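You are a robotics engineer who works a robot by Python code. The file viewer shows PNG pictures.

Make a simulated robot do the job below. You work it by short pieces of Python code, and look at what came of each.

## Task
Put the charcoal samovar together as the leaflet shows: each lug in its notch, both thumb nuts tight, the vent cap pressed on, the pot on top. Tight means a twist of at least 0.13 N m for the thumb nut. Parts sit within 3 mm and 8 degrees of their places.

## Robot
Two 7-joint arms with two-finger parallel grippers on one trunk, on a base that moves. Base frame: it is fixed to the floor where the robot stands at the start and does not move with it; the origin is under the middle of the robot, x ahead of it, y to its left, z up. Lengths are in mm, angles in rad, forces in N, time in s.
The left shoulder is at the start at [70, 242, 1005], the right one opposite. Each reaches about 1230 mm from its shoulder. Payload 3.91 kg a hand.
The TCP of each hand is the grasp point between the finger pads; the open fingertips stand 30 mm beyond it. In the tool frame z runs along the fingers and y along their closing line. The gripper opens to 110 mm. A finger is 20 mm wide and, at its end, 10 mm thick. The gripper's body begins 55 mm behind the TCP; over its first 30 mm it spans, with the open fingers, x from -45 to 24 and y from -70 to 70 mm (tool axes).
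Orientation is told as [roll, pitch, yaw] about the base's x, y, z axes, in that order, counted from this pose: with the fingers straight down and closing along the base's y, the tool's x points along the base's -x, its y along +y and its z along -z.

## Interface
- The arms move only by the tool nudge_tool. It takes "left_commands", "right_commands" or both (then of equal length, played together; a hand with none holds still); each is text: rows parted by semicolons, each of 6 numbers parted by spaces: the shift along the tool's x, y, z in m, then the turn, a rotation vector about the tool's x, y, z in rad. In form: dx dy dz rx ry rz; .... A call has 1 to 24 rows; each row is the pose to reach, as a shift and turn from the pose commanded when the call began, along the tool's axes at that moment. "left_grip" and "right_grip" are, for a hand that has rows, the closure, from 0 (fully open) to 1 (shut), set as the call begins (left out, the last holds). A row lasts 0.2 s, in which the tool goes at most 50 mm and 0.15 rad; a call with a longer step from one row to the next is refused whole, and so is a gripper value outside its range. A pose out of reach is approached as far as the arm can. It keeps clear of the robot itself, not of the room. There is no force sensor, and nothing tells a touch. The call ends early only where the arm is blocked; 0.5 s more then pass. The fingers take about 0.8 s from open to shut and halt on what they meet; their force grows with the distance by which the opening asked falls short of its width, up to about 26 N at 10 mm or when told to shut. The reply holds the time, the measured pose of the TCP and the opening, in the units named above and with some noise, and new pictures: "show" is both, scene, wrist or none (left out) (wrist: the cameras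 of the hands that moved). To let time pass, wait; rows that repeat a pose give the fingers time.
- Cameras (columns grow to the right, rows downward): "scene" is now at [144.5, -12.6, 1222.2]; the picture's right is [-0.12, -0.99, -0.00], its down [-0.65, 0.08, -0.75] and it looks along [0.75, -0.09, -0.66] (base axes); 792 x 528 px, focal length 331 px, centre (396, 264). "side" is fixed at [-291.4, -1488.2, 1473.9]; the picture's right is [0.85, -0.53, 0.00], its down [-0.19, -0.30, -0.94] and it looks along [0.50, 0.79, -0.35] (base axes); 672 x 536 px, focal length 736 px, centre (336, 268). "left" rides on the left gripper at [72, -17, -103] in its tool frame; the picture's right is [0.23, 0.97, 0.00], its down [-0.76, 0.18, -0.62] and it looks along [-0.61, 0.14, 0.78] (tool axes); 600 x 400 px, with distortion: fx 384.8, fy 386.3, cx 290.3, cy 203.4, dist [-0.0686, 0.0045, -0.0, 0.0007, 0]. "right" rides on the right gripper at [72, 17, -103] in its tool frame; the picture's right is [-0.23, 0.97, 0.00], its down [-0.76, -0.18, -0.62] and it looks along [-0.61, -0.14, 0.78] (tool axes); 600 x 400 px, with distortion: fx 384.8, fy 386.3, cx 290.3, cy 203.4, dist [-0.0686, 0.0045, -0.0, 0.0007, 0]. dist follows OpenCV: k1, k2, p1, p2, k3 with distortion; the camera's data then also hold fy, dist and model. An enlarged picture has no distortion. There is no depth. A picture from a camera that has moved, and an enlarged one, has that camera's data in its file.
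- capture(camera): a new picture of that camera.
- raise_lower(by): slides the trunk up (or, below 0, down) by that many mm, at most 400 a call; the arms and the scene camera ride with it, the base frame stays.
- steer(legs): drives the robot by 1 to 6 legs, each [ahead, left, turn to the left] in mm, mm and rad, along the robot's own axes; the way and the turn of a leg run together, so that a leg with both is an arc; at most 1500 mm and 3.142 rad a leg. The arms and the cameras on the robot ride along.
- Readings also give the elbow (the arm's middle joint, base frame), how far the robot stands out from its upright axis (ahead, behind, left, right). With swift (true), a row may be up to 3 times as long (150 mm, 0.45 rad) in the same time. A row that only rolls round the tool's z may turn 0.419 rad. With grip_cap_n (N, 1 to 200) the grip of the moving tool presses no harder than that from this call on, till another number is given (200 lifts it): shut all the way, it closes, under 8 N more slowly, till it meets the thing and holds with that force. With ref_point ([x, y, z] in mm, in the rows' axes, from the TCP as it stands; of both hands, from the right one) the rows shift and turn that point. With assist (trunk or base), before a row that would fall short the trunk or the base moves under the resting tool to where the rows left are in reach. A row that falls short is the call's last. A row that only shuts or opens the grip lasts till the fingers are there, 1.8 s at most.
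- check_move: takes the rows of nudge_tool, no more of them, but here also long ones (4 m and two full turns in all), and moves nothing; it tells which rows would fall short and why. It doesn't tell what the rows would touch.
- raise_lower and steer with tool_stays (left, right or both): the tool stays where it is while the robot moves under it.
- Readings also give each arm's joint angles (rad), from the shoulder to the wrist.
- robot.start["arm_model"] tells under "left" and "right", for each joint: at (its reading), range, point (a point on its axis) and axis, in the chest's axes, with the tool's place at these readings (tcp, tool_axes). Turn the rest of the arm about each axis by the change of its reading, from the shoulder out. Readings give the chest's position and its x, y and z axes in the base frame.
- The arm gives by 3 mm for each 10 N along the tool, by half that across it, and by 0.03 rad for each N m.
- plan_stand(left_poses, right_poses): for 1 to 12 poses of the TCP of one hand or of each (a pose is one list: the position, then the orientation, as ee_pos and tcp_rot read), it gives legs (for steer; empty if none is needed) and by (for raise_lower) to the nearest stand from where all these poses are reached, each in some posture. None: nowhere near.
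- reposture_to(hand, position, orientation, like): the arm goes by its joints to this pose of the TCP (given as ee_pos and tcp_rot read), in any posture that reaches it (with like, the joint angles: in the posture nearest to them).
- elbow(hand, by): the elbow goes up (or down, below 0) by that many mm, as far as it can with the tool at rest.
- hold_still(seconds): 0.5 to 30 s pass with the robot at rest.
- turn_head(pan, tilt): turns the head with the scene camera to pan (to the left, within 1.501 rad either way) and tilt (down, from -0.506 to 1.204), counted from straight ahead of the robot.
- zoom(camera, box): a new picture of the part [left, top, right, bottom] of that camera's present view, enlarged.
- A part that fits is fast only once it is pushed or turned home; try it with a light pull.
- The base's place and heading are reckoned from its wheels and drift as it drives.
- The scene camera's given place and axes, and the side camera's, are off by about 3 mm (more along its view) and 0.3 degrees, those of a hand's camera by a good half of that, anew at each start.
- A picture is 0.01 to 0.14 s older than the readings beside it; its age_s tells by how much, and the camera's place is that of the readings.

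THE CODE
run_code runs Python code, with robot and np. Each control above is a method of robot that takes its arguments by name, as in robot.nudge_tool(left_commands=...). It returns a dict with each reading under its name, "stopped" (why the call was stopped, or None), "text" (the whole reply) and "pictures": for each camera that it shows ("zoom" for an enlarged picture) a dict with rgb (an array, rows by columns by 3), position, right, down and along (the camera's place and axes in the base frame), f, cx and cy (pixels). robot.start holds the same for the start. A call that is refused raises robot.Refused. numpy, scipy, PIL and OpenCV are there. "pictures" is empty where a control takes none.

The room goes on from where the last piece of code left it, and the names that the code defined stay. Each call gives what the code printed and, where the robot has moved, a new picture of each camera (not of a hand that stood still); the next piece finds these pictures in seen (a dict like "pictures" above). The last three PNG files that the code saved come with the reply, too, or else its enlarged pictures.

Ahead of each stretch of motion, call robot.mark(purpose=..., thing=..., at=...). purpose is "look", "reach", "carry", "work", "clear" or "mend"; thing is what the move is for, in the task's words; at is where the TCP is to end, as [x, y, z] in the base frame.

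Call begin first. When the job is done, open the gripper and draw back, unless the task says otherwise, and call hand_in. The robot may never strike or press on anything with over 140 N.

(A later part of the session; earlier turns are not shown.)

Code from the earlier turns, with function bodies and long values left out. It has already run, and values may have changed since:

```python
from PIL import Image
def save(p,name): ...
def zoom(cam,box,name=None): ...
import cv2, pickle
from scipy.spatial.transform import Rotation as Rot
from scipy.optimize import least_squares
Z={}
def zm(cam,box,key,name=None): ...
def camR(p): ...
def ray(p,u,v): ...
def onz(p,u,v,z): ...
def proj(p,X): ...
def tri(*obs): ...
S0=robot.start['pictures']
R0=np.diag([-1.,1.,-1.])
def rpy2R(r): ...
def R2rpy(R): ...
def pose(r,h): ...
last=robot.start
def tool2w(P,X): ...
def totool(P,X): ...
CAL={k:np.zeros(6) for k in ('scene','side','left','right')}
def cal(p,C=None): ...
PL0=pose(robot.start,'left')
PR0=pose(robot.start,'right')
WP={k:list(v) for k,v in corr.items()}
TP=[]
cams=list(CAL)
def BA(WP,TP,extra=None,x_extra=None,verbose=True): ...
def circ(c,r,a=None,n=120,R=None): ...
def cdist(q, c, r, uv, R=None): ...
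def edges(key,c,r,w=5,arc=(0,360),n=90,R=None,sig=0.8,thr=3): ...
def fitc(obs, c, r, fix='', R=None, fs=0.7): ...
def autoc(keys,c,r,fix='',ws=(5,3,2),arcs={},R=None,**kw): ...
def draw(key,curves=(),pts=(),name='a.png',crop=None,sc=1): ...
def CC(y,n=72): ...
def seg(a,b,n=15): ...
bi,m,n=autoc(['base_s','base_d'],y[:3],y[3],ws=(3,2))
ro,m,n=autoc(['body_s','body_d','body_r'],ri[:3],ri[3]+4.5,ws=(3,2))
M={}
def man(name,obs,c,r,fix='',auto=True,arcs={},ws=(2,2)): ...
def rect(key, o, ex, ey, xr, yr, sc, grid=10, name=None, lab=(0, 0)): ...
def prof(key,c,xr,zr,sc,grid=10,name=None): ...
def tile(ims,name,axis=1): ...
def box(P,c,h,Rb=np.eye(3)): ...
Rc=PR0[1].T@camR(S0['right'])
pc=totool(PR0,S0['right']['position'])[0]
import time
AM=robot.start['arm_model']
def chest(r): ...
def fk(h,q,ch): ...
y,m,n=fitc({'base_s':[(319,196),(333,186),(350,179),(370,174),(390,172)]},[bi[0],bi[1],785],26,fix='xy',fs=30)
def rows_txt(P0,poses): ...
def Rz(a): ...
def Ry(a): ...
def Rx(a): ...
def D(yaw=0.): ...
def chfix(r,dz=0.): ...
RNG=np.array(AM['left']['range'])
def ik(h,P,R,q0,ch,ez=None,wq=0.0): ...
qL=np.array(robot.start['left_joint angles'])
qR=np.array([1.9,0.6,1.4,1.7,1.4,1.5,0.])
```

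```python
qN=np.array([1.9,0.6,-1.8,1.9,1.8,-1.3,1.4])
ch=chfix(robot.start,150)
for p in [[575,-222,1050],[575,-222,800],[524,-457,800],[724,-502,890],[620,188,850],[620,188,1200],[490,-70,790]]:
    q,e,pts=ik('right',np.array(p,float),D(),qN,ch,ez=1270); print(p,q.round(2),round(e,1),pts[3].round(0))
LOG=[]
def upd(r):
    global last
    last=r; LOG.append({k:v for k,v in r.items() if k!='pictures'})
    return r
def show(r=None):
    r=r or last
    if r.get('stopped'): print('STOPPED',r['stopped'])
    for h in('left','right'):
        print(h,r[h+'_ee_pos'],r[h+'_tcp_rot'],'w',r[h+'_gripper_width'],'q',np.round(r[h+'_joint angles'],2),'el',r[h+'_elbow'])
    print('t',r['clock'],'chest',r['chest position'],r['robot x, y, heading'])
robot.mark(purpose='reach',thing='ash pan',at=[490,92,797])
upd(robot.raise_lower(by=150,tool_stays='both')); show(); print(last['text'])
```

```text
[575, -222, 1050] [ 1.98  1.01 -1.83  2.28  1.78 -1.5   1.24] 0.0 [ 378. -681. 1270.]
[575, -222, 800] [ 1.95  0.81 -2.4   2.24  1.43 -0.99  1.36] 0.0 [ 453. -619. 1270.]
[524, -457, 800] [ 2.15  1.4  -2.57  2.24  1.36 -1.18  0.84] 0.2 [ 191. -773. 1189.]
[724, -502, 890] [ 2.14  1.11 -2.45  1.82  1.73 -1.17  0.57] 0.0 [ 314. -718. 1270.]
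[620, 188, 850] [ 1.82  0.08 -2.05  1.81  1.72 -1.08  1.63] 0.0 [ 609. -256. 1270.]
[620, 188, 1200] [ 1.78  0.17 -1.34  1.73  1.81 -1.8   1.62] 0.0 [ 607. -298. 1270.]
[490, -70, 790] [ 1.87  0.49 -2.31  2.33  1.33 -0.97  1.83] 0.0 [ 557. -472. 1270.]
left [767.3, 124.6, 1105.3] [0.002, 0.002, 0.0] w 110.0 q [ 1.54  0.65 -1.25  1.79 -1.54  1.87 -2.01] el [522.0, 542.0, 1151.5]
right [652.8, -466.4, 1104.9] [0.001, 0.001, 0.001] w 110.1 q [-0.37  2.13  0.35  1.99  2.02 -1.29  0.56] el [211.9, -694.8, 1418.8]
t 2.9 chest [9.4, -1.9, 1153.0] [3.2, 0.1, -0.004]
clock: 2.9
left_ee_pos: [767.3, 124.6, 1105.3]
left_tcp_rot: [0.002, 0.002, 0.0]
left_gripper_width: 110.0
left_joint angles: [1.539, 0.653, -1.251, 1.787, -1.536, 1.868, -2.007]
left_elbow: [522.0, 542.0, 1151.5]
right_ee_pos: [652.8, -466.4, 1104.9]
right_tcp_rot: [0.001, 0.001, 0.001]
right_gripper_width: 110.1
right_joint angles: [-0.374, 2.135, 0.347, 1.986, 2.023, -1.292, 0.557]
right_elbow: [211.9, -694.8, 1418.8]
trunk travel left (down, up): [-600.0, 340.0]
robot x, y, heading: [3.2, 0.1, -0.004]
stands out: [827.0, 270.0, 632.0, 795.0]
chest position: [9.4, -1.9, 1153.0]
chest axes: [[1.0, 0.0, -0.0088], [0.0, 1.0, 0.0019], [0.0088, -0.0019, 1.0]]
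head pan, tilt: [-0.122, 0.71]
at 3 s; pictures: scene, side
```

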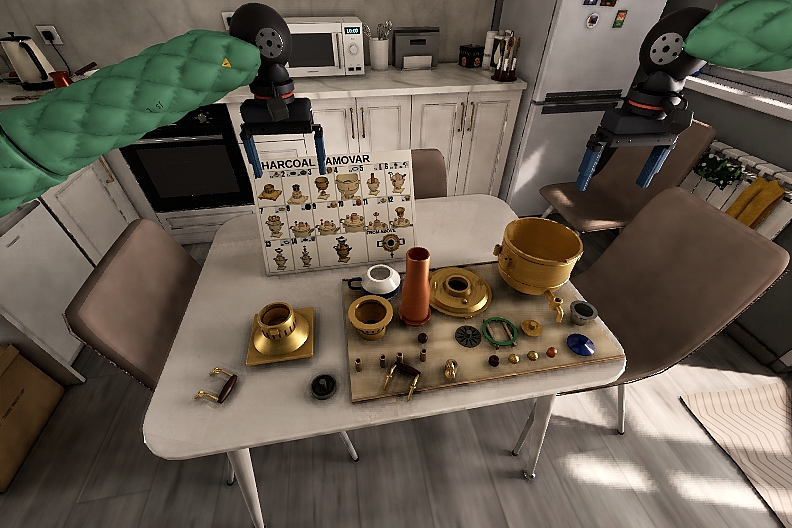

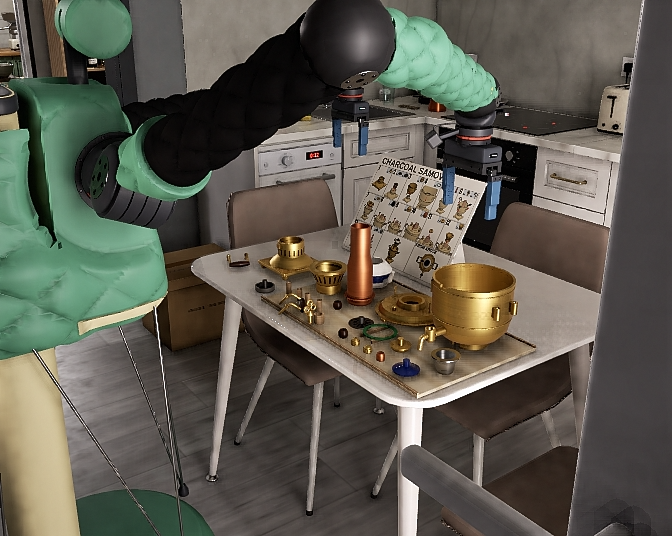

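```python
def zat(cam,X,key,half=None,name=None):
    # zoom about a world point; half = half width in view pixels
    p=robot.capture(camera=cam)['pictures'][cam]; p['cam']=cam; u,v=proj(cal(p),X)[0]
    H,Wd=p['rgb'].shape[:2]; half=half or Wd/12; hv=half*H/Wd
    u=np.clip(u,half,Wd-half); v=np.clip(v,hv,H-hv)
    return zm(cam,[u-half,v-hv,u+half,v+hv],key,name)
p=zat('scene',[620,188,810],'base_s2'); print(p['position'],p['along'])
zat('scene',[500,20,770],'A_s2'); zat('scene',[560,-290,770],'B_s2'); zat('scene',[700,-420,860],'body_s2',80); zat('scene',[680,-130,830],'P_s2',85);zat('scene',[550,-440,780],'C_s2')
for k,nm in (('base_s2',None),('A_s2','pan_out'),('A_s2','pan_post'),('B_s2','gask_out'),('B_s2','grate_post'),('B_s2','damp_post'),('P_s2','crown_out'),('P_s2','lidhole'),('P_s2','pot_out'),('C_s2','str_in')):
    y0=bi if nm is None else M[nm]
    y,m,n=autoc([k],y0[:3],y0[3],'z',ws=(4,3,2)); print(k,nm,(y-y0).round(2),m,n)
y,m,n=autoc(['body_s2'],ro[:3],ro[3],'z',ws=(4,3,2)); print((y-ro).round(2),m,n)
draw('base_s2',[CC(bi)],name='a.png');draw('B_s2',[CC(M[k]) for k in ('grate_out','gask_out','gask_in','damp_out')],name='b.png');draw('body_s2',[CC(ro)],name='c.png');
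```

```text
[ 146.1  -12.9 1371.3] [ 0.747 -0.091 -0.659]
base_s2 None [0.62 0.12 0.   0.01] 0.02 90
A_s2 pan_out [0.5  0.05 0.   0.02] 0.04 88
A_s2 pan_post [ 0.5   0.03  0.   -0.01] 0.01 84
B_s2 gask_out [ 0.45 -0.22  0.    0.  ] 0.03 88
B_s2 grate_post [ 0.46 -0.19  0.    0.02] 0.04 87
B_s2 damp_post [ 0.47 -0.2   0.   -0.01] 0.01 88
P_s2 crown_out [ 0.45 -0.16  0.    0.03] 0.02 85
P_s2 lidhole [ 0.49 -0.2   0.   -0.01] 0.01 90
P_s2 pot_out [ 0.32 -0.16  0.   -0.01] 0.03 89
C_s2 str_in [ 0.47 -0.28  0.   -0.01] 0.01 90
[ 0.77 -0.23  0.    0.04] 0.23 82
at 3 s; pictures: a.png, b.png, c.png
```

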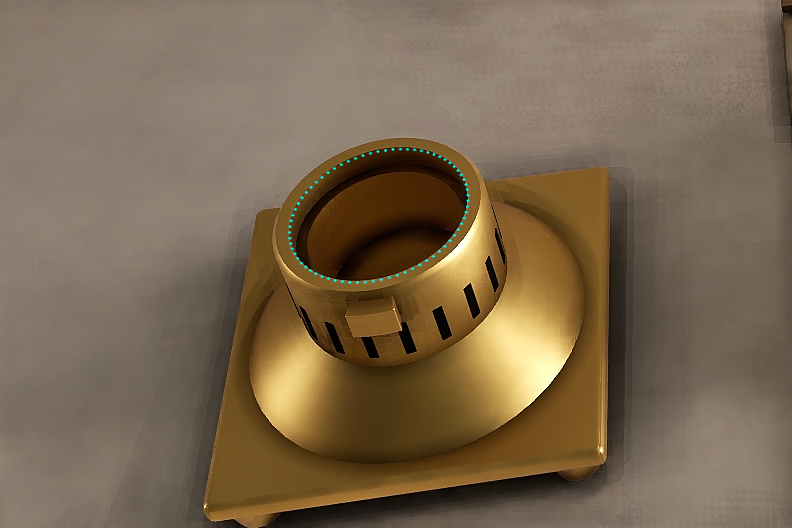

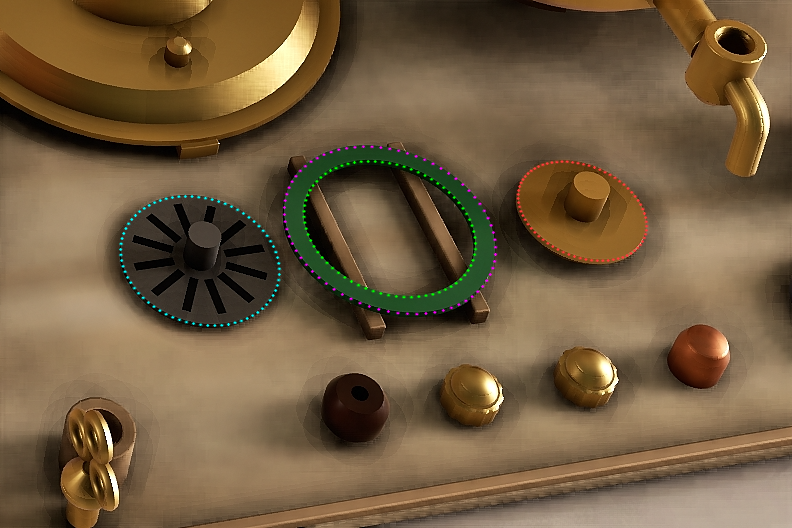

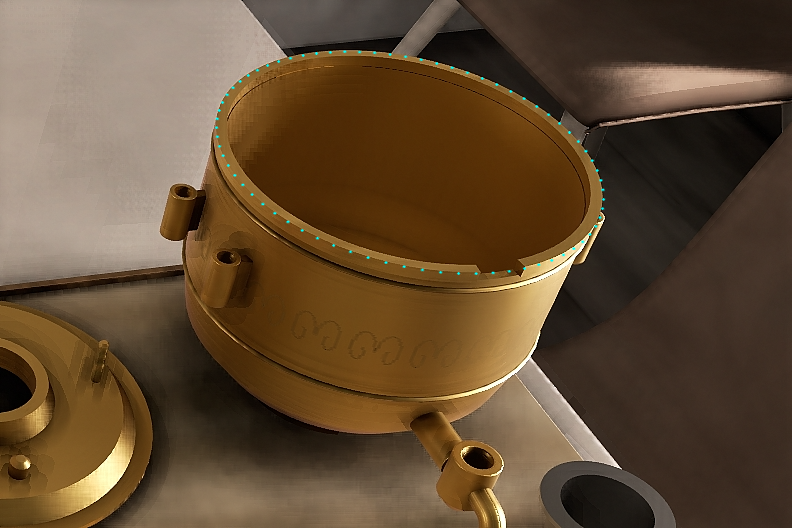

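```python
def crop(key,b,sc=3,gam=0.6,name=None):
    im=np.asarray(Z[key]['rgb'])[b[1]:b[3],b[0]:b[2]].astype(float)/255
    im=(255*im**gam).astype(np.uint8); im=cv2.resize(im,None,fx=sc,fy=sc,interpolation=cv2.INTER_CUBIC)
    st=20 if (b[2]-b[0])<300 else 50
    for x in range(-(-b[0]//st)*st,b[2],st):
        cv2.line(im,(int((x-b[0])*sc),0),(int((x-b[0])*sc),6),(255,255,255)); cv2.putText(im,str(x),(int((x-b[0])*sc)-10,17),0,0.35,(255,255,255),1,cv2.LINE_AA)
    for y in range(-(-b[1]//st)*st,b[3],st):
        cv2.line(im,(0,int((y-b[1])*sc)),(6,int((y-b[1])*sc)),(255,255,255)); cv2.putText(im,str(y),(8,int((y-b[1])*sc)+4),0,0.35,(255,255,255),1,cv2.LINE_AA)
    if name: Image.fromarray(im).save(name)
    return im
crop('base_s2',[260,130,500,350],4,0.5,'a.png')
c=[bi[0]+0.3,bi[1]]
draw('base_s2',[circ(c+[827],26),circ(c+[827],29.8),circ(c+[795],26),circ(c+[790],26)],name='b.png',crop=[260,130,500,350],sc=4);
```

```text
at 3 s; pictures: a.png, b.png
```

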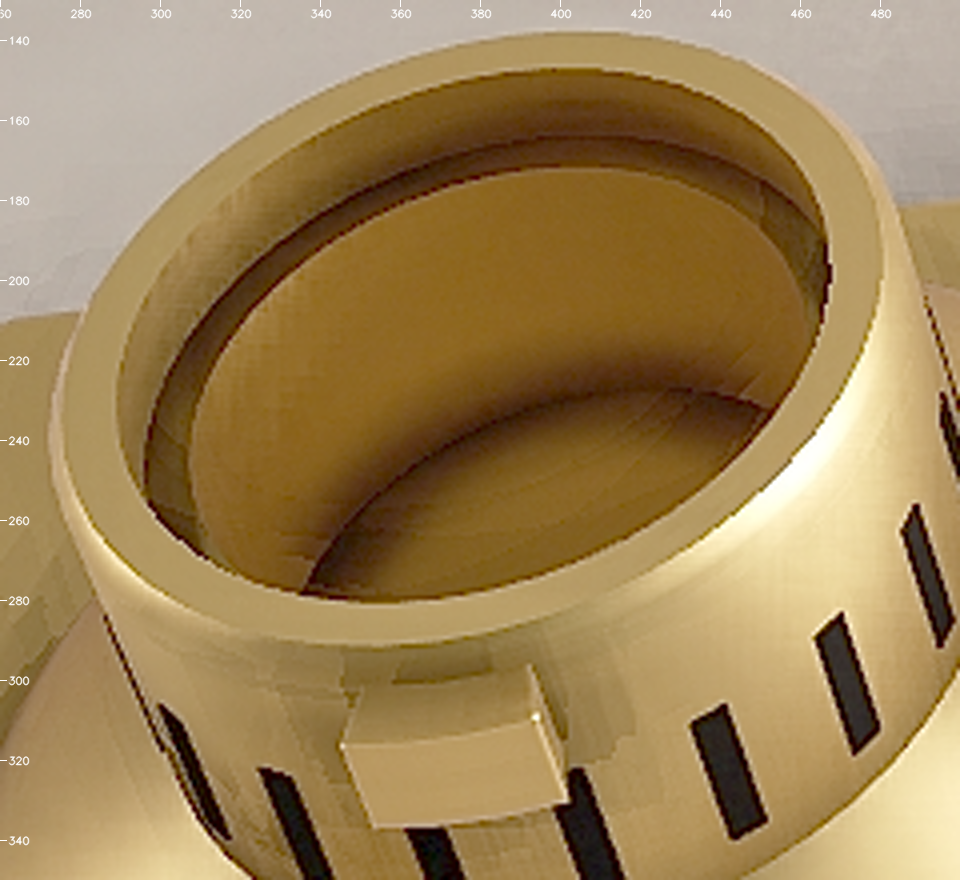

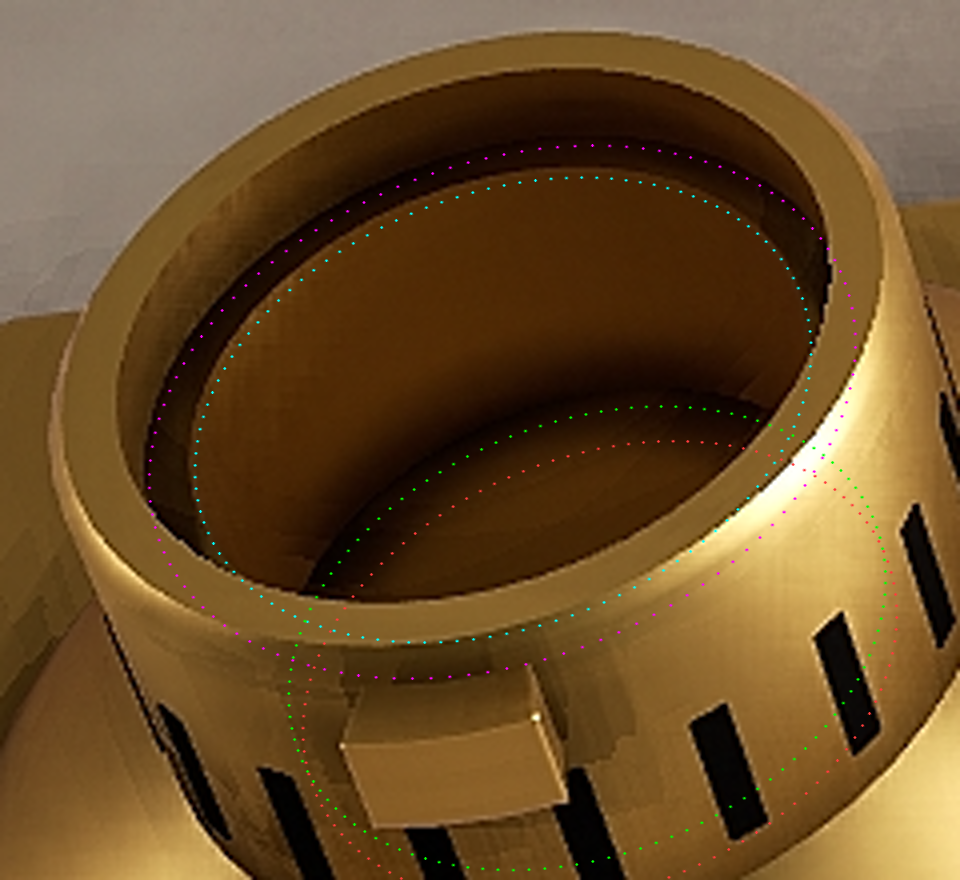

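```python
CMD={'left':(np.array([767.1,124.5,1105.5]),D()),'right':(np.array([652.7,-466.6,1105.1]),D())}
def dense(P0,wps,blend=60):
    V=[np.r_[P0[0],0,0,0]]+[np.r_[np.array(w[0],float),Rot.from_matrix(w[1]@P0[1].T).as_rotvec()] for w in wps]
    out=[V[0]]; 
    for i in range(1,len(V)-1):
        b=wps[i-1][2] if len(wps[i-1])>2 else blend
        la=np.linalg.norm((V[i]-V[i-1])[:3])+1e-6; lb=np.linalg.norm((V[i+1]-V[i])[:3])+1e-6
        A=V[i]+(V[i-1]-V[i])*min(b/la,0.5 if i>1 else 0.9); B=V[i]+(V[i+1]-V[i])*min(b/lb,0.5 if i<len(V)-2 else 0.9)
        out+=list(np.linspace(out[-1],A,30)[1:])
        t=np.linspace(0,1,30)[1:,None]; out+=list((1-t)**2*A+2*t*(1-t)*V[i]+t*t*B)
    out+=list(np.linspace(out[-1],V[-1],30)[1:])
    return np.array(out)
def timing(Vd,v,w):
    d=np.diff(Vd,axis=0); ds=np.maximum(np.linalg.norm(d[:,:3],axis=1)/v,np.linalg.norm(d[:,3:],axis=1)/w)+1e-9
    return np.r_[0,np.cumsum(ds)]
def prof_n(N,ra,rd):
    i=np.arange(N); return np.minimum(1,np.minimum((i+0.7)/ra,(N-i-0.4)/rd))
def nrows(L,ra,rd):
    N=1
    while prof_n(N,ra,rd).sum()<L: N+=1
    return N
def sample(P0,Vd,S,N,ra,rd):
    s=np.cumsum(prof_n(N,ra,rd)); s=s/s[-1]*S[-1]
    X=np.stack([np.interp(s,S,Vd[:,k]) for k in range(6)],1)
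    return [(x[:3],Rot.from_rotvec(x[3:]).as_matrix()@P0[1]) for x in X]
def plan(paths,v=48,w=0.14,ra=2,rd=3,blend=60,n=None):
    T={}
    for h,wps in paths.items():
        Vd=dense(CMD[h],wps,blend); T[h]=(Vd,timing(Vd,v,w))
    N=max(nrows(S[-1],ra,rd) for _,S in T.values()); N=max(N,n or 1)
    return {h:sample(CMD[h],Vd,S,N,ra,rd) for h,(Vd,S) in T.items()}
def send(rows,grip={},show_=None,quiet=False,**kw):
    a={h+'_commands':rows_txt(CMD[h],rows[h]) for h in rows}
    for h,wd in grip.items(): a[h+'_grip']=float(np.clip(1-wd/110,0,1))
    if show_: a['show']=show_
    r=upd(robot.nudge_tool(**a,**kw))
    for h in rows:
        CMD[h]=(np.array(rows[h][-1][0],float),rows[h][-1][1]); P=pose(r,h)
        if not quiet: print(h,'rows',len(rows[h]),'pos',P[0],'err',(P[0]-CMD[h][0]).round(1),'rot err',Rot.from_matrix(P[1]@CMD[h][1].T).as_rotvec().round(4),'w',r[h+'_gripper_width'],'q',np.round(r[h+'_joint angles'],2),'el',r[h+'_elbow'])
    if r.get('stopped'): print('STOPPED:',r['stopped']); print(r['text'])
    return r
def go(grip={},cap=None,v=48,w=0.14,ra=2,rd=3,blend=60,n=None,check=False,**paths):
    rows=plan(paths,v,w,ra,rd,blend,n)
    N=len(next(iter(rows.values()))); assert N<=24,N
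    if check:
        t=robot.check_move(**{h+'_commands':rows_txt(CMD[h],rows[h]) for h in rows})['text']
        if 'every row is in reach' not in t or 'short' in t: print(t); return None
    return send(rows,grip,**({'grip_cap_n':cap} if cap else {}))
def grip(cap=None,**g):
    return send({h:[CMD[h]] for h in g},g,**({'grip_cap_n':cap} if cap else {}))
def V(*a): return np.array(a,float)
PAN=V(490.3,92.4,0)
robot.mark(purpose='reach',thing='ash pan',at=[490.3,92.4,796])
go(left=[(PAN+[0,0,900],D()),(PAN+[0,0,825],D())],grip={'left':32},check=True,blend=70);
```

```text
left rows 11 pos [490.8  93.4 825.5] err [0.5 1.  0.5] rot err [ 0.    -0.002  0.   ] w 31.5 q [ 1.3   0.78 -1.62  2.38 -1.89  1.55 -1.53] el [463.2, 594.9, 1040.4]
at 6 s; pictures: scene, left, side
```

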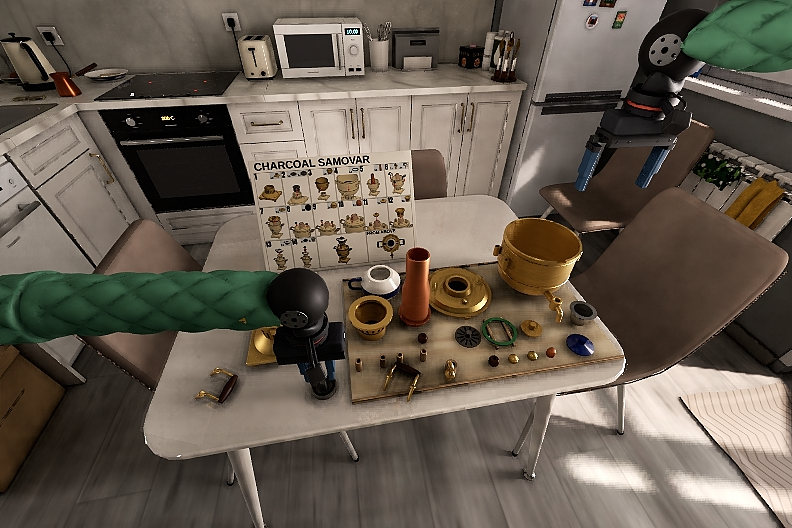

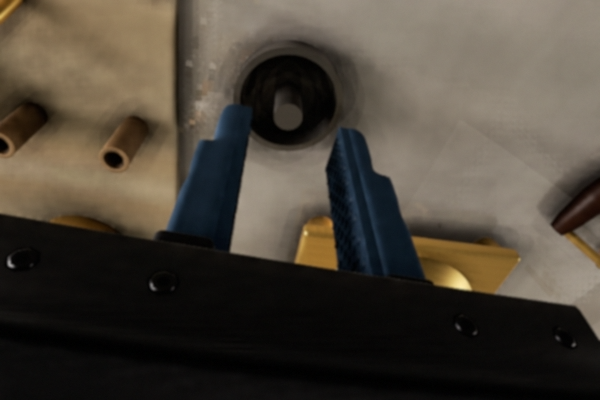

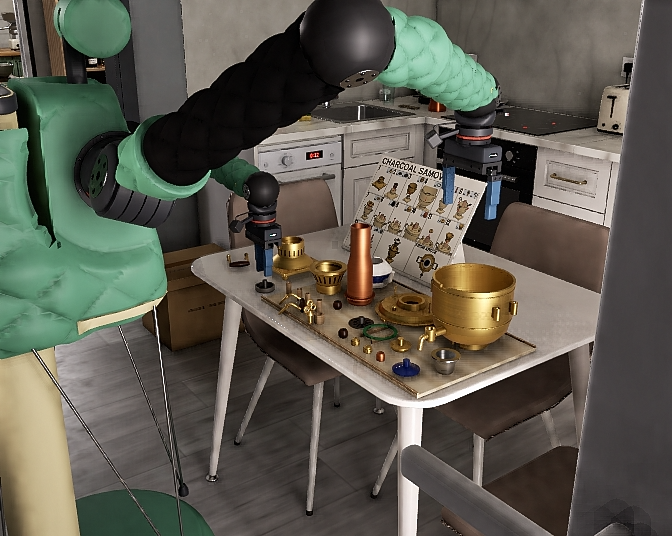

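```python
def still():
    # pose reading that goes with a fresh capture
    r=robot.capture(camera='scene'); return r
r=still(); print(r.keys()); print(r['text'])
PL=pose(last,'left')
p=zat('left',[490,92,775],'pan_l',110); print(p['position'])
for nm in('pan_out','pan_post'):
    y0=M[nm]; y,m,n=autoc(['pan_l'],y0[:3],y0[3],'z',ws=(5,3,2),sig=1.5,thr=1); print(nm,(y-y0).round(2),m,n)
def fingers(P,w):
    out=[]
    for s in(1,-1):
        b=s*(w/2+0.9)
        out+= [seg([9.7,b,-20],[9.7,b,30],12),seg([-9.7,b,-20],[-9.7,b,30],12),seg([9.7,b,30],[-9.7,b,30],6)]
    return tool2w(P,np.vstack(out))
F=fingers(PL,last['left_gripper_width'])
zat('scene',[490,92,800],'t_s');zat('side',[490,92,800],'t_d')
draw('pan_l',[CC(M['pan_out']),CC(M['pan_post'],30),F],name='a.png',sc=1.5)
draw('t_s',[CC(M['pan_out']),CC(M['pan_post'],30),F],name='b.png',crop=[250,100,550,400],sc=3)
draw('t_d',[CC(M['pan_out']),CC(M['pan_post'],30),F],name='c.png',crop=[200,100,500,400],sc=3);
```

```text
dict_keys(['stopped', 'text', 'taken', 'pictures'])
taken
[416.5  76.6 928.5]
pan_out [-0.73 -0.58  0.    0.41] 0.57 39
pan_post [-1.32 -1.09  0.   -0.  ] 0.22 86
at 6 s; pictures: a.png, b.png, c.png
```

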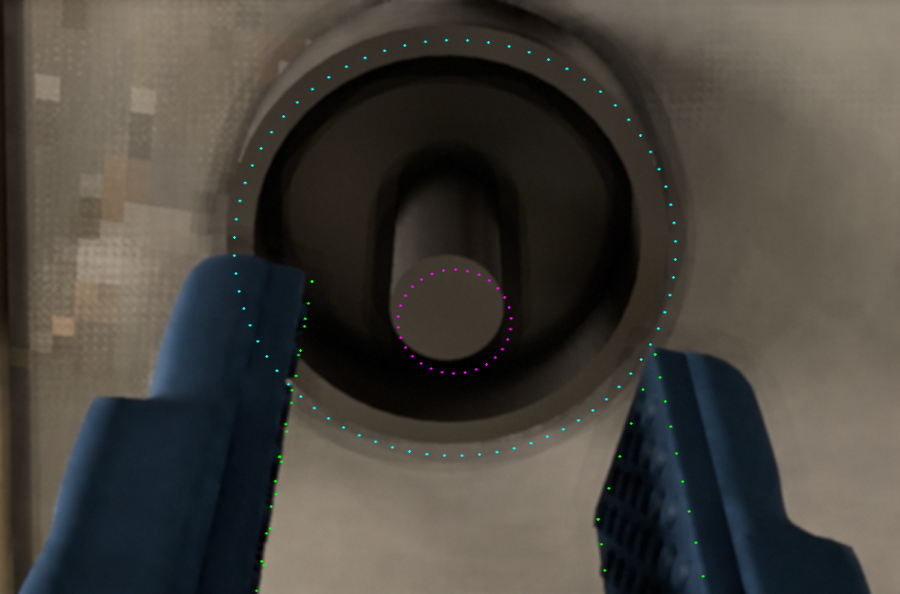

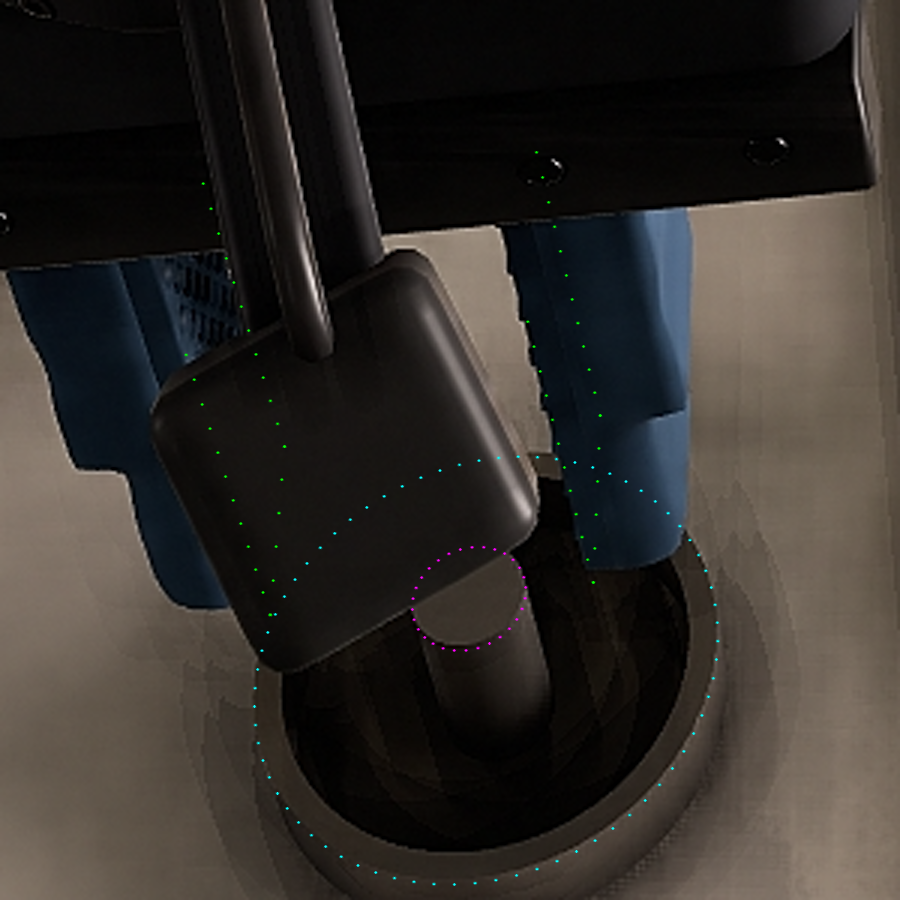

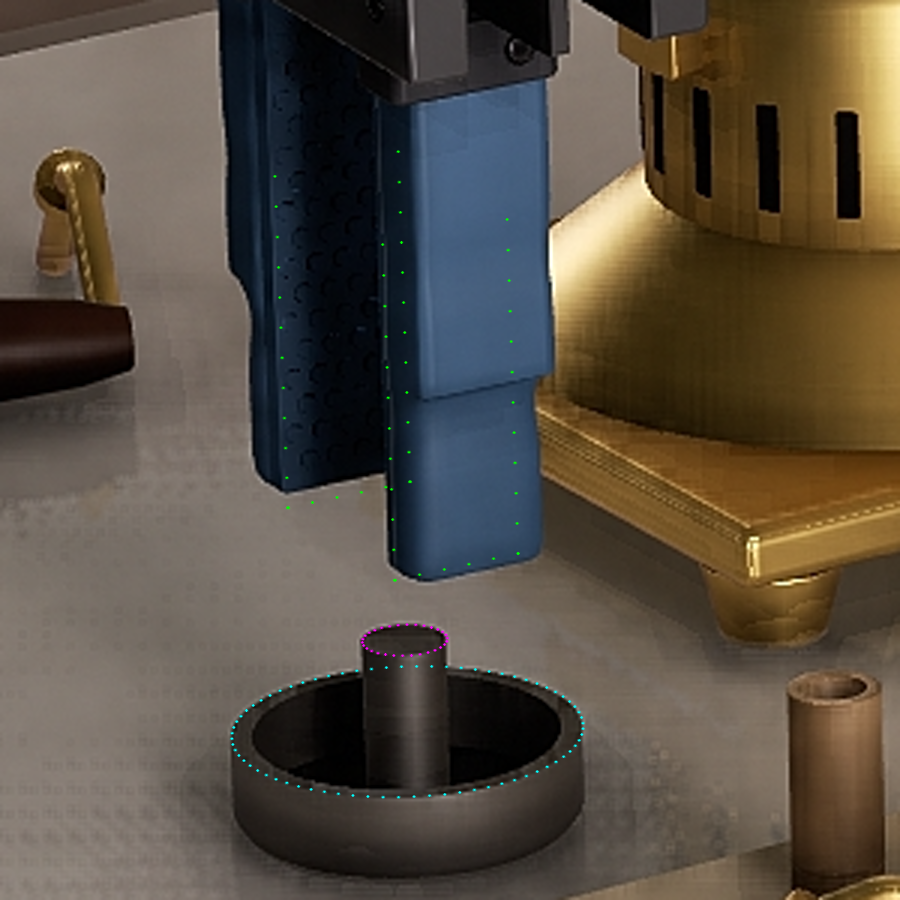

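```python
def vpt(key,y0,ws=(4,3,2),arc=(0,360),**kw):
    y,m,n=autoc([key],y0[:3],y0[3],'z',ws=ws,arcs={key:arc},**kw); uv=proj(cal(Z[key]),y[:3])[0]
    return (key,uv[0],uv[1]),y,m,n
M['base_in']=bi; M['body_out']=ro
WP2={}
for nm,keys in (('pan_post',['A_s','A_d','A_s2']),('base_in',['base_s','base_d','base_s2']),('gask_out',['B_s','B_d','B_s2']),('damp_post',['B_s','B_d','B_s2']),('grate_post',['B_s','B_d','B_s2']),
    ('crown_out',['P_s','P_d','P_s2']),('lidhole',['L_s','B_d','P_s2']),('str_in',['C_s','C_d','C_s2']),('body_out',['body_s','body_d','body_s2','body_r'])):
    WP2[nm]=[]
    for k in keys:
        o,y,m,n=vpt(k,M[nm],ws=(2,2)); WP2[nm].append(o+(0.5 if Z[k]['cam'] in('scene','side') else 1.5,))
o,y,m,n=vpt('pan_l',M['pan_post']+[-1.3,-1.1,0,0],sig=1.5,thr=1); WP2['pan_post'].append(o+(2,))
zm('left',[0,60,180,180],'peg_l','a.png'); zm('left',[420,160,600,280],'bs_l','b.png')
TP+=[(PL,'c',(1,1,31.5),'t_d',200+288/3,100+492/3,1.2),(PL,'c',(1,1,31.5),'pan_l',655/1.5,347/1.5,4),(PL,'c',(-1,1,31.5),'pan_l',595/1.5,516/1.5,4),(PL,'c',(1,-1,31.5),'pan_l',305/1.5,270/1.5,4)]
zat('scene',tool2w(PL,[24,0,-64])[0],'t_s2'); crop('t_s2',[200,100,650,400],2,0.5,'c.png');
```

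```text
at 6 s; pictures: a.png, b.png, c.png
```

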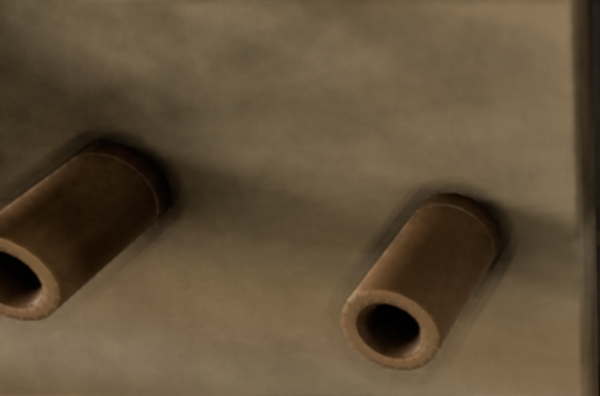

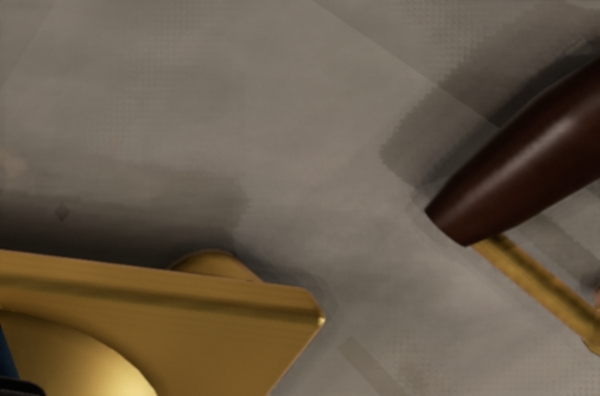

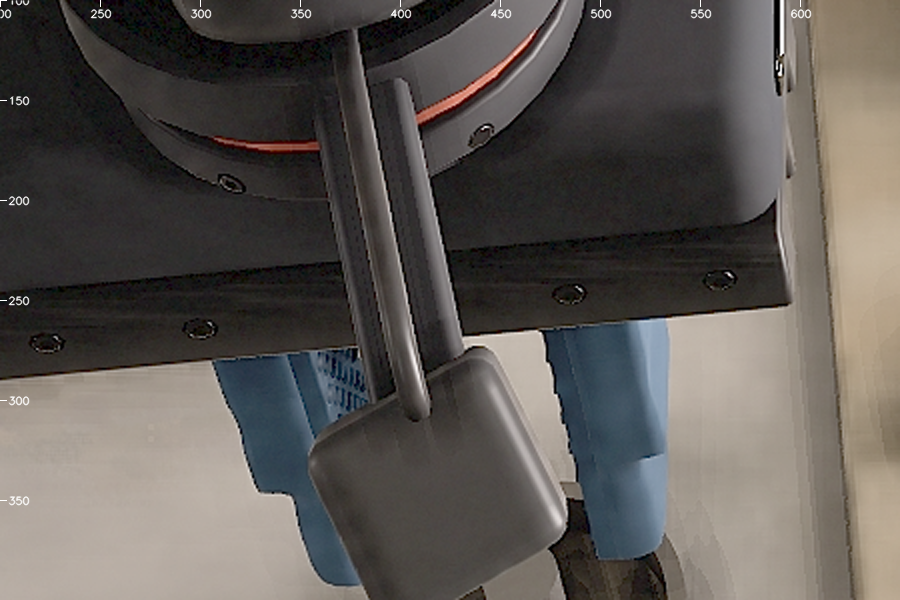

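```python
for (n,s_),uv in zip((('s1',1),('s2',1),('s2',-1),('s1',-1)),[(223.5,272),(300.5,265),(484.5,247.5),(560,240.5)]): TP.append((PL,n,(1,s_),'t_s2',*uv,1.0))
TP.append((PL,'c',(1,-1,31.5),'t_s2',499,379,2))
WP.pop('pan',None); WP.pop('grate',None); WP.pop('damper',None); WP.update(WP2)
WP['peg1']=WP['peg1'][:2]+[('peg_l',390.5,330,3)]
def BA(WP,TP,verbose=True):
    names=list(WP)
    X0=[tri(*[(cal(Z[o[0]]),o[1],o[2]) for o in WP[n]])[0] for n in names]
    # nuisance: one small shift per distinct hand pose (tool points) and per distinct camera place
    pid={}; 
    for t in TP: pid.setdefault(tuple(t[0][0]),len(pid))
    kid={}
    for n in names:
        for o in WP[n]:
            if Z[o[0]]['cam']!='side': kid.setdefault(tuple(Z[o[0]]['position']),len(kid))
    x0=np.r_[np.concatenate([CAL[c] for c in cams]),[23.5,45.8,-64.3,25.2,9.7,55.9,30],np.ravel(X0),np.zeros(3*len(pid)+6*len(kid))]
    nX=3*len(names)
    def un(x):
        C={c:x[6*i:6*i+6] for i,c in enumerate(cams)}
        return C,x[24:31],x[31:31+nX].reshape(-1,3),x[31+nX:31+nX+3*len(pid)].reshape(-1,3),x[31+nX+3*len(pid):].reshape(-1,6)
    def res(x):
        C,g,X,dp,dk=un(x); r=[]; cc={}
        def cz(k,nz):
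            if (k,nz) not in cc:
                c=Z[k]['cam']; i=kid.get(tuple(Z[k]['position']))
                cc[k,nz]=cal(Z[k],{c:C[c]+(dk[i] if (nz and i is not None) else 0)})
            return cc[k,nz]
        for c in cams:
            s=(3,0.3) if c in('scene','side') else (1.8,0.18)
            r+=list(C[c][:3]/s[0]/np.array([1,1,1.5]))+list(C[c][3:]/np.radians(s[1]))
        r+=[(g[0]-24)/1,(g[4]-10)/0.7,(g[5]-55)/0.7,(g[6]-30)/0.7]
        r+=list(dp.ravel()/0.3)+list((dk/np.array([.25,.25,.25,.0005,.0005,.0005])).ravel())
        for n,Xi in zip(names,X):
            for o in WP[n]: r+=list((proj(cz(o[0],1),Xi)[0]-o[1:3])/(o[3] if len(o)>3 else 1.5))
        for P,n,sg_,key,u,v,sg in TP:
            sx,sy=sg_[:2]; wd=sg_[2] if len(sg_)>2 else 110
            t={'s1':[g[0],sy*g[1],g[2]],'s2':[g[0],sy*g[3],g[2]],'c':[sx*g[4],sy*(g[5]-55+wd/2),g[6]]}[n]
            fixed=Z[key]['cam'] in('scene','side')
            r+=list((proj(cz(key,int(fixed)),tool2w(P,t)+(dp[pid[tuple(P[0])]] if fixed else 0))[0]-(u,v))/sg)
        return np.array(r)
    s=least_squares(res,x0,x_scale='jac',loss='soft_l1',max_nfev=25)
    C,g,X,dp,dk=un(s.x)
    if verbose:
        for c in cams: print(c,C[c][:3],np.degrees(C[c][3:]))
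        print(g, 'rms',np.sqrt(np.mean(s.fun**2)),'max',np.abs(s.fun).max()); print('dp',dp.round(2).tolist()); print('dk',dk[:,:3].round(2).tolist())
        for n,Xi in zip(names,X): print(n,Xi.round(1),end='; ')
    return C,dict(zip(names,X)),s
t=time.time();C,W,s=BA(WP,TP);print(time.time()-t)
```

```text
scene [-1.109 -1.035 -0.215] [-0.218 -0.444 -0.619]
side [-0.64   0.033  5.894] [-0.039  0.058 -0.208]
left [-1.048  0.355  1.41 ] [-0.044 -0.029  0.079]
right [1.25  0.203 0.341] [-0.144 -0.155 -0.131]
[ 23.615  45.87  -64.309  25.166   9.658  55.947  29.986] rms 0.38895751161008674 max 2.062765105008939
dp [[-0.07, 0.09, -0.16], [-0.03, -0.1, 0.02], [-0.0, -0.11, 0.06]]
dk [[0.03, -0.01, -0.0], [0.12, 0.17, 0.03], [0.02, -0.06, -0.02], [-0.07, 0.04, 0.02], [0.06, 0.06, 0.01]]
peg1 [520.9  21.7 788.3]; peg2 [524.6 -28.  788.3]; peg3 [526.8 -62.7 788.4]; knob1 [ 504.1 -257.3  776.5]; knob2 [ 576.9 -119.1  776.2]; potlid [ 524.1 -457.6  786.4]; tap [ 606.7 -427.4  822.7]; ventpost [ 658.5 -234.1  787. ]; studL [ 708.2 -171.4  805.3]; studR [ 716.4 -290.6  804.7]; ab [879.3 -79.2 802.7]; ab2 [871.8 -80.  788.6]; ab3 [858.1 -80.9 765. ]; skRF [ 704.8 -513.7  877.3]; skLF [ 692.4 -328.3  878. ]; pan_post [489.8  91.9 777.9]; base_in [620.7 188.5 835. ]; gask_out [ 576.5 -294.7  769.2]; damp_post [ 576.2 -369.7  783.2]; grate_post [ 574.9 -222.8  776.2]; crown_out [618.3  -9.9 822.2]; lidhole [ 712.4 -230.9  790.4]; str_in [ 594.2 -493.4  794.7]; body_out [ 724.3 -420.1  908.2]; 23.807496070861816
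at 6 s; pictures: none, as the robot has not moved
```

```python
CAL.update(C)
def refit():
    for nm,keys in (('pan_out',['A_s','A_d','A_s2']),('pan_post',['A_s','A_d','A_s2']),('base_in',['base_s','base_d','base_s2']),('gask_out',['B_s','B_d','B_s2']),('gask_in',['B_s','B_d','B_s2']),('damp_post',['B_s','B_d','B_s2']),('damp_out',['B_s','B_d','B_s2']),('grate_post',['B_s','B_d','B_s2']),('grate_out',['B_s','B_d','B_s2']),
      ('crown_out',['P_s','P_d','P_s2']),('pot_out',['P_s','P_d','P_s2']),('lidhole',['L_s','B_d','P_s2']),('lidcol',['L_s','B_d','P_s2']),('str_in',['C_s','C_d','C_s2']),('str_out',['C_s','C_d','C_s2']),('plid_knob',['C_s','C_d','C_s2']),('body_out',['body_s','body_d','body_s2','body_r'])):
        y0=M[nm].copy()
        near=min(WP2,key=lambda k:np.linalg.norm(M0[k][:3]-M0[nm][:3])); y0[:3]=M0[nm][:3]+W[near]-M0[near][:3]
        M[nm],m,n=autoc(keys,y0[:3],y0[3],ws=(2,2)); print(nm,M[nm].round(2),m)
M0={k:v.copy() for k,v in M.items()}; refit()
def sync(*hs):
    for h in hs: CMD[h]=(pose(last,h)[0],CMD[h][1])
sync('left')
go(left=[(V(489.7,91.8,796),D())],v=20)
grip(left=0);
```

```text
pan_out [490.01  92.09 763.81  24.96] 0.24
pan_post [490.02  92.06 777.78   6.03] 0.25
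base_in [620.98 188.67 834.9   29.91] 0.24
gask_out [ 576.55 -294.61  769.18   38.4 ] 0.24
gask_in [ 576.54 -294.63  769.2    31.17] 0.25
damp_post [ 576.34 -369.63  783.17    6.51] 0.24
damp_out [ 576.34 -369.59  769.22   23.14] 0.24
grate_post [ 575.   -222.73  776.13    6.  ] 0.25
grate_out [ 575.02 -222.76  762.12   29.15] 0.24
crown_out [618.54  -9.83 822.04  47.93] 0.23
pot_out [735.53 -39.27 824.18  30.96] 0.23
lidhole [ 712.53 -230.83  790.32   24.69] 0.24
lidcol [ 712.5  -230.81  790.3    30.93] 0.23
str_in [ 594.26 -493.4   794.68   20.11] 0.25
str_out [ 594.28 -493.4   794.67   28.91] 0.25
plid_knob [ 523.97 -457.95  786.11    6.92] 0.25
body_out [ 724.31 -419.95  908.21   86.29] 0.27
left rows 4 pos [487.5  91.1 794.3] err [-2.2 -0.7 -1.7] rot err [ 0.002 -0.002  0.   ] w 31.5 q [ 1.26  0.77 -1.65  2.36 -1.95  1.52 -1.53] el [462.2, 591.8, 1026.6]
left rows 1 pos [487.5  91.4 794.1] err [-2.2 -0.4 -1.9] rot err [0.002 0.    0.   ] w 10.8 q [ 1.26  0.77 -1.65  2.36 -1.94  1.52 -1.53] el [462.2, 591.8, 1026.6]
at 8 s; pictures: scene, left, side
```

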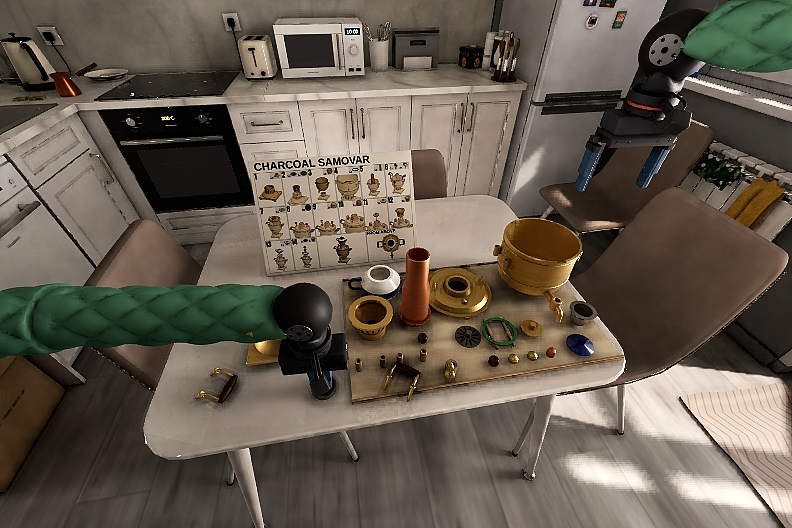

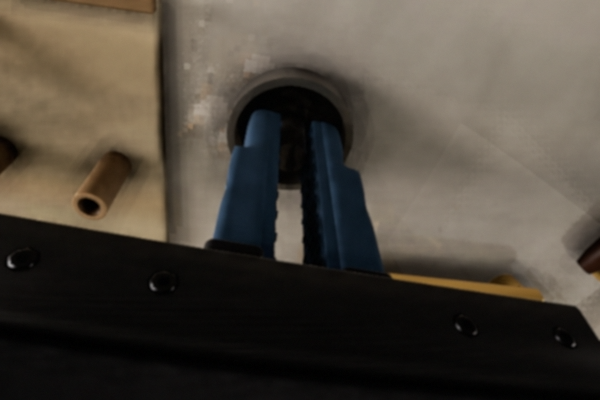

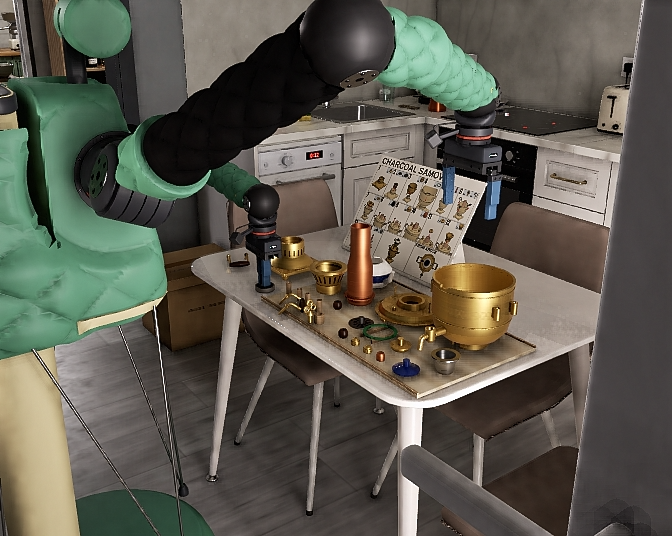

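```python
CMD['left']=(V(489.2,90.8,795.5),D())
AX=V(620.9,188.6,0)
robot.mark(purpose='carry',thing='ash pan',at=[618.4,188.6,840])
go(left=[(V(492,94,905),D()),(AX+[-2.5,0,915],D()),(AX+[-2.5,0,884],D())],blend=60,v=40)
PL=pose(last,'left')
zat('left',tool2w(PL,[0,0,35])[0],'h_l',110);zat('scene',AX+[0,0,845],'t_s');zat('side',AX+[0,0,845],'t_d')
g=np.r_[tool2w(PL,[-2.5,0,30.3])[0],24.96]
for ks in(['h_l'],['t_s'],['t_d']):
    print(ks,autoc(ks,g[:3],g[3],'zr',ws=(5,3,2),sig=1.2,thr=1.5),g)
for ks in(['h_l'],['t_s'],['t_d']):
    y=M['base_in'];print(ks,autoc(ks,y[:3],y[3],'zr',ws=(5,3,2),sig=1.2,thr=1.5))
draw('h_l',[CC(g),CC(M['base_in'])],name='a.png',sc=1.5)
draw('t_s',[CC(g),CC(M['base_in'])],name='b.png',crop=[250,100,550,400],sc=3)
draw('t_d',[CC(g),CC(M['base_in'])],name='c.png',crop=[200,100,500,400],sc=3);
```

```text
left rows 9 pos [617.  190.4 885.2] err [-1.4  1.8  1.2] rot err [0.002 0.    0.   ] w 10.8 q [ 1.38  0.93 -1.52  2.18 -1.73  1.55 -1.89] el [419.4, 653.9, 1093.5]
['h_l'] (array([619.791, 190.428, 854.9  ,  24.96 ]), 0.56, 22) [619.5   190.461 854.9    24.96 ]
['t_s'] (array([618.38 , 189.968, 854.9  ,  24.96 ]), 0.23, 63) [619.5   190.461 854.9    24.96 ]
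['t_d'] (array([617.502, 187.548, 854.9  ,  24.96 ]), 0.28, 51) [619.5   190.461 854.9    24.96 ]
['h_l'] (array([620.663, 188.916, 834.896,  29.913]), 0.8, 27)
['t_s'] (array([621.004, 188.716, 834.896,  29.913]), 0.23, 57)
['t_d'] (array([620.892, 188.777, 834.896,  29.913]), 0.22, 53)
at 10 s; pictures: scene, left, side, a.png, b.png, c.png
```

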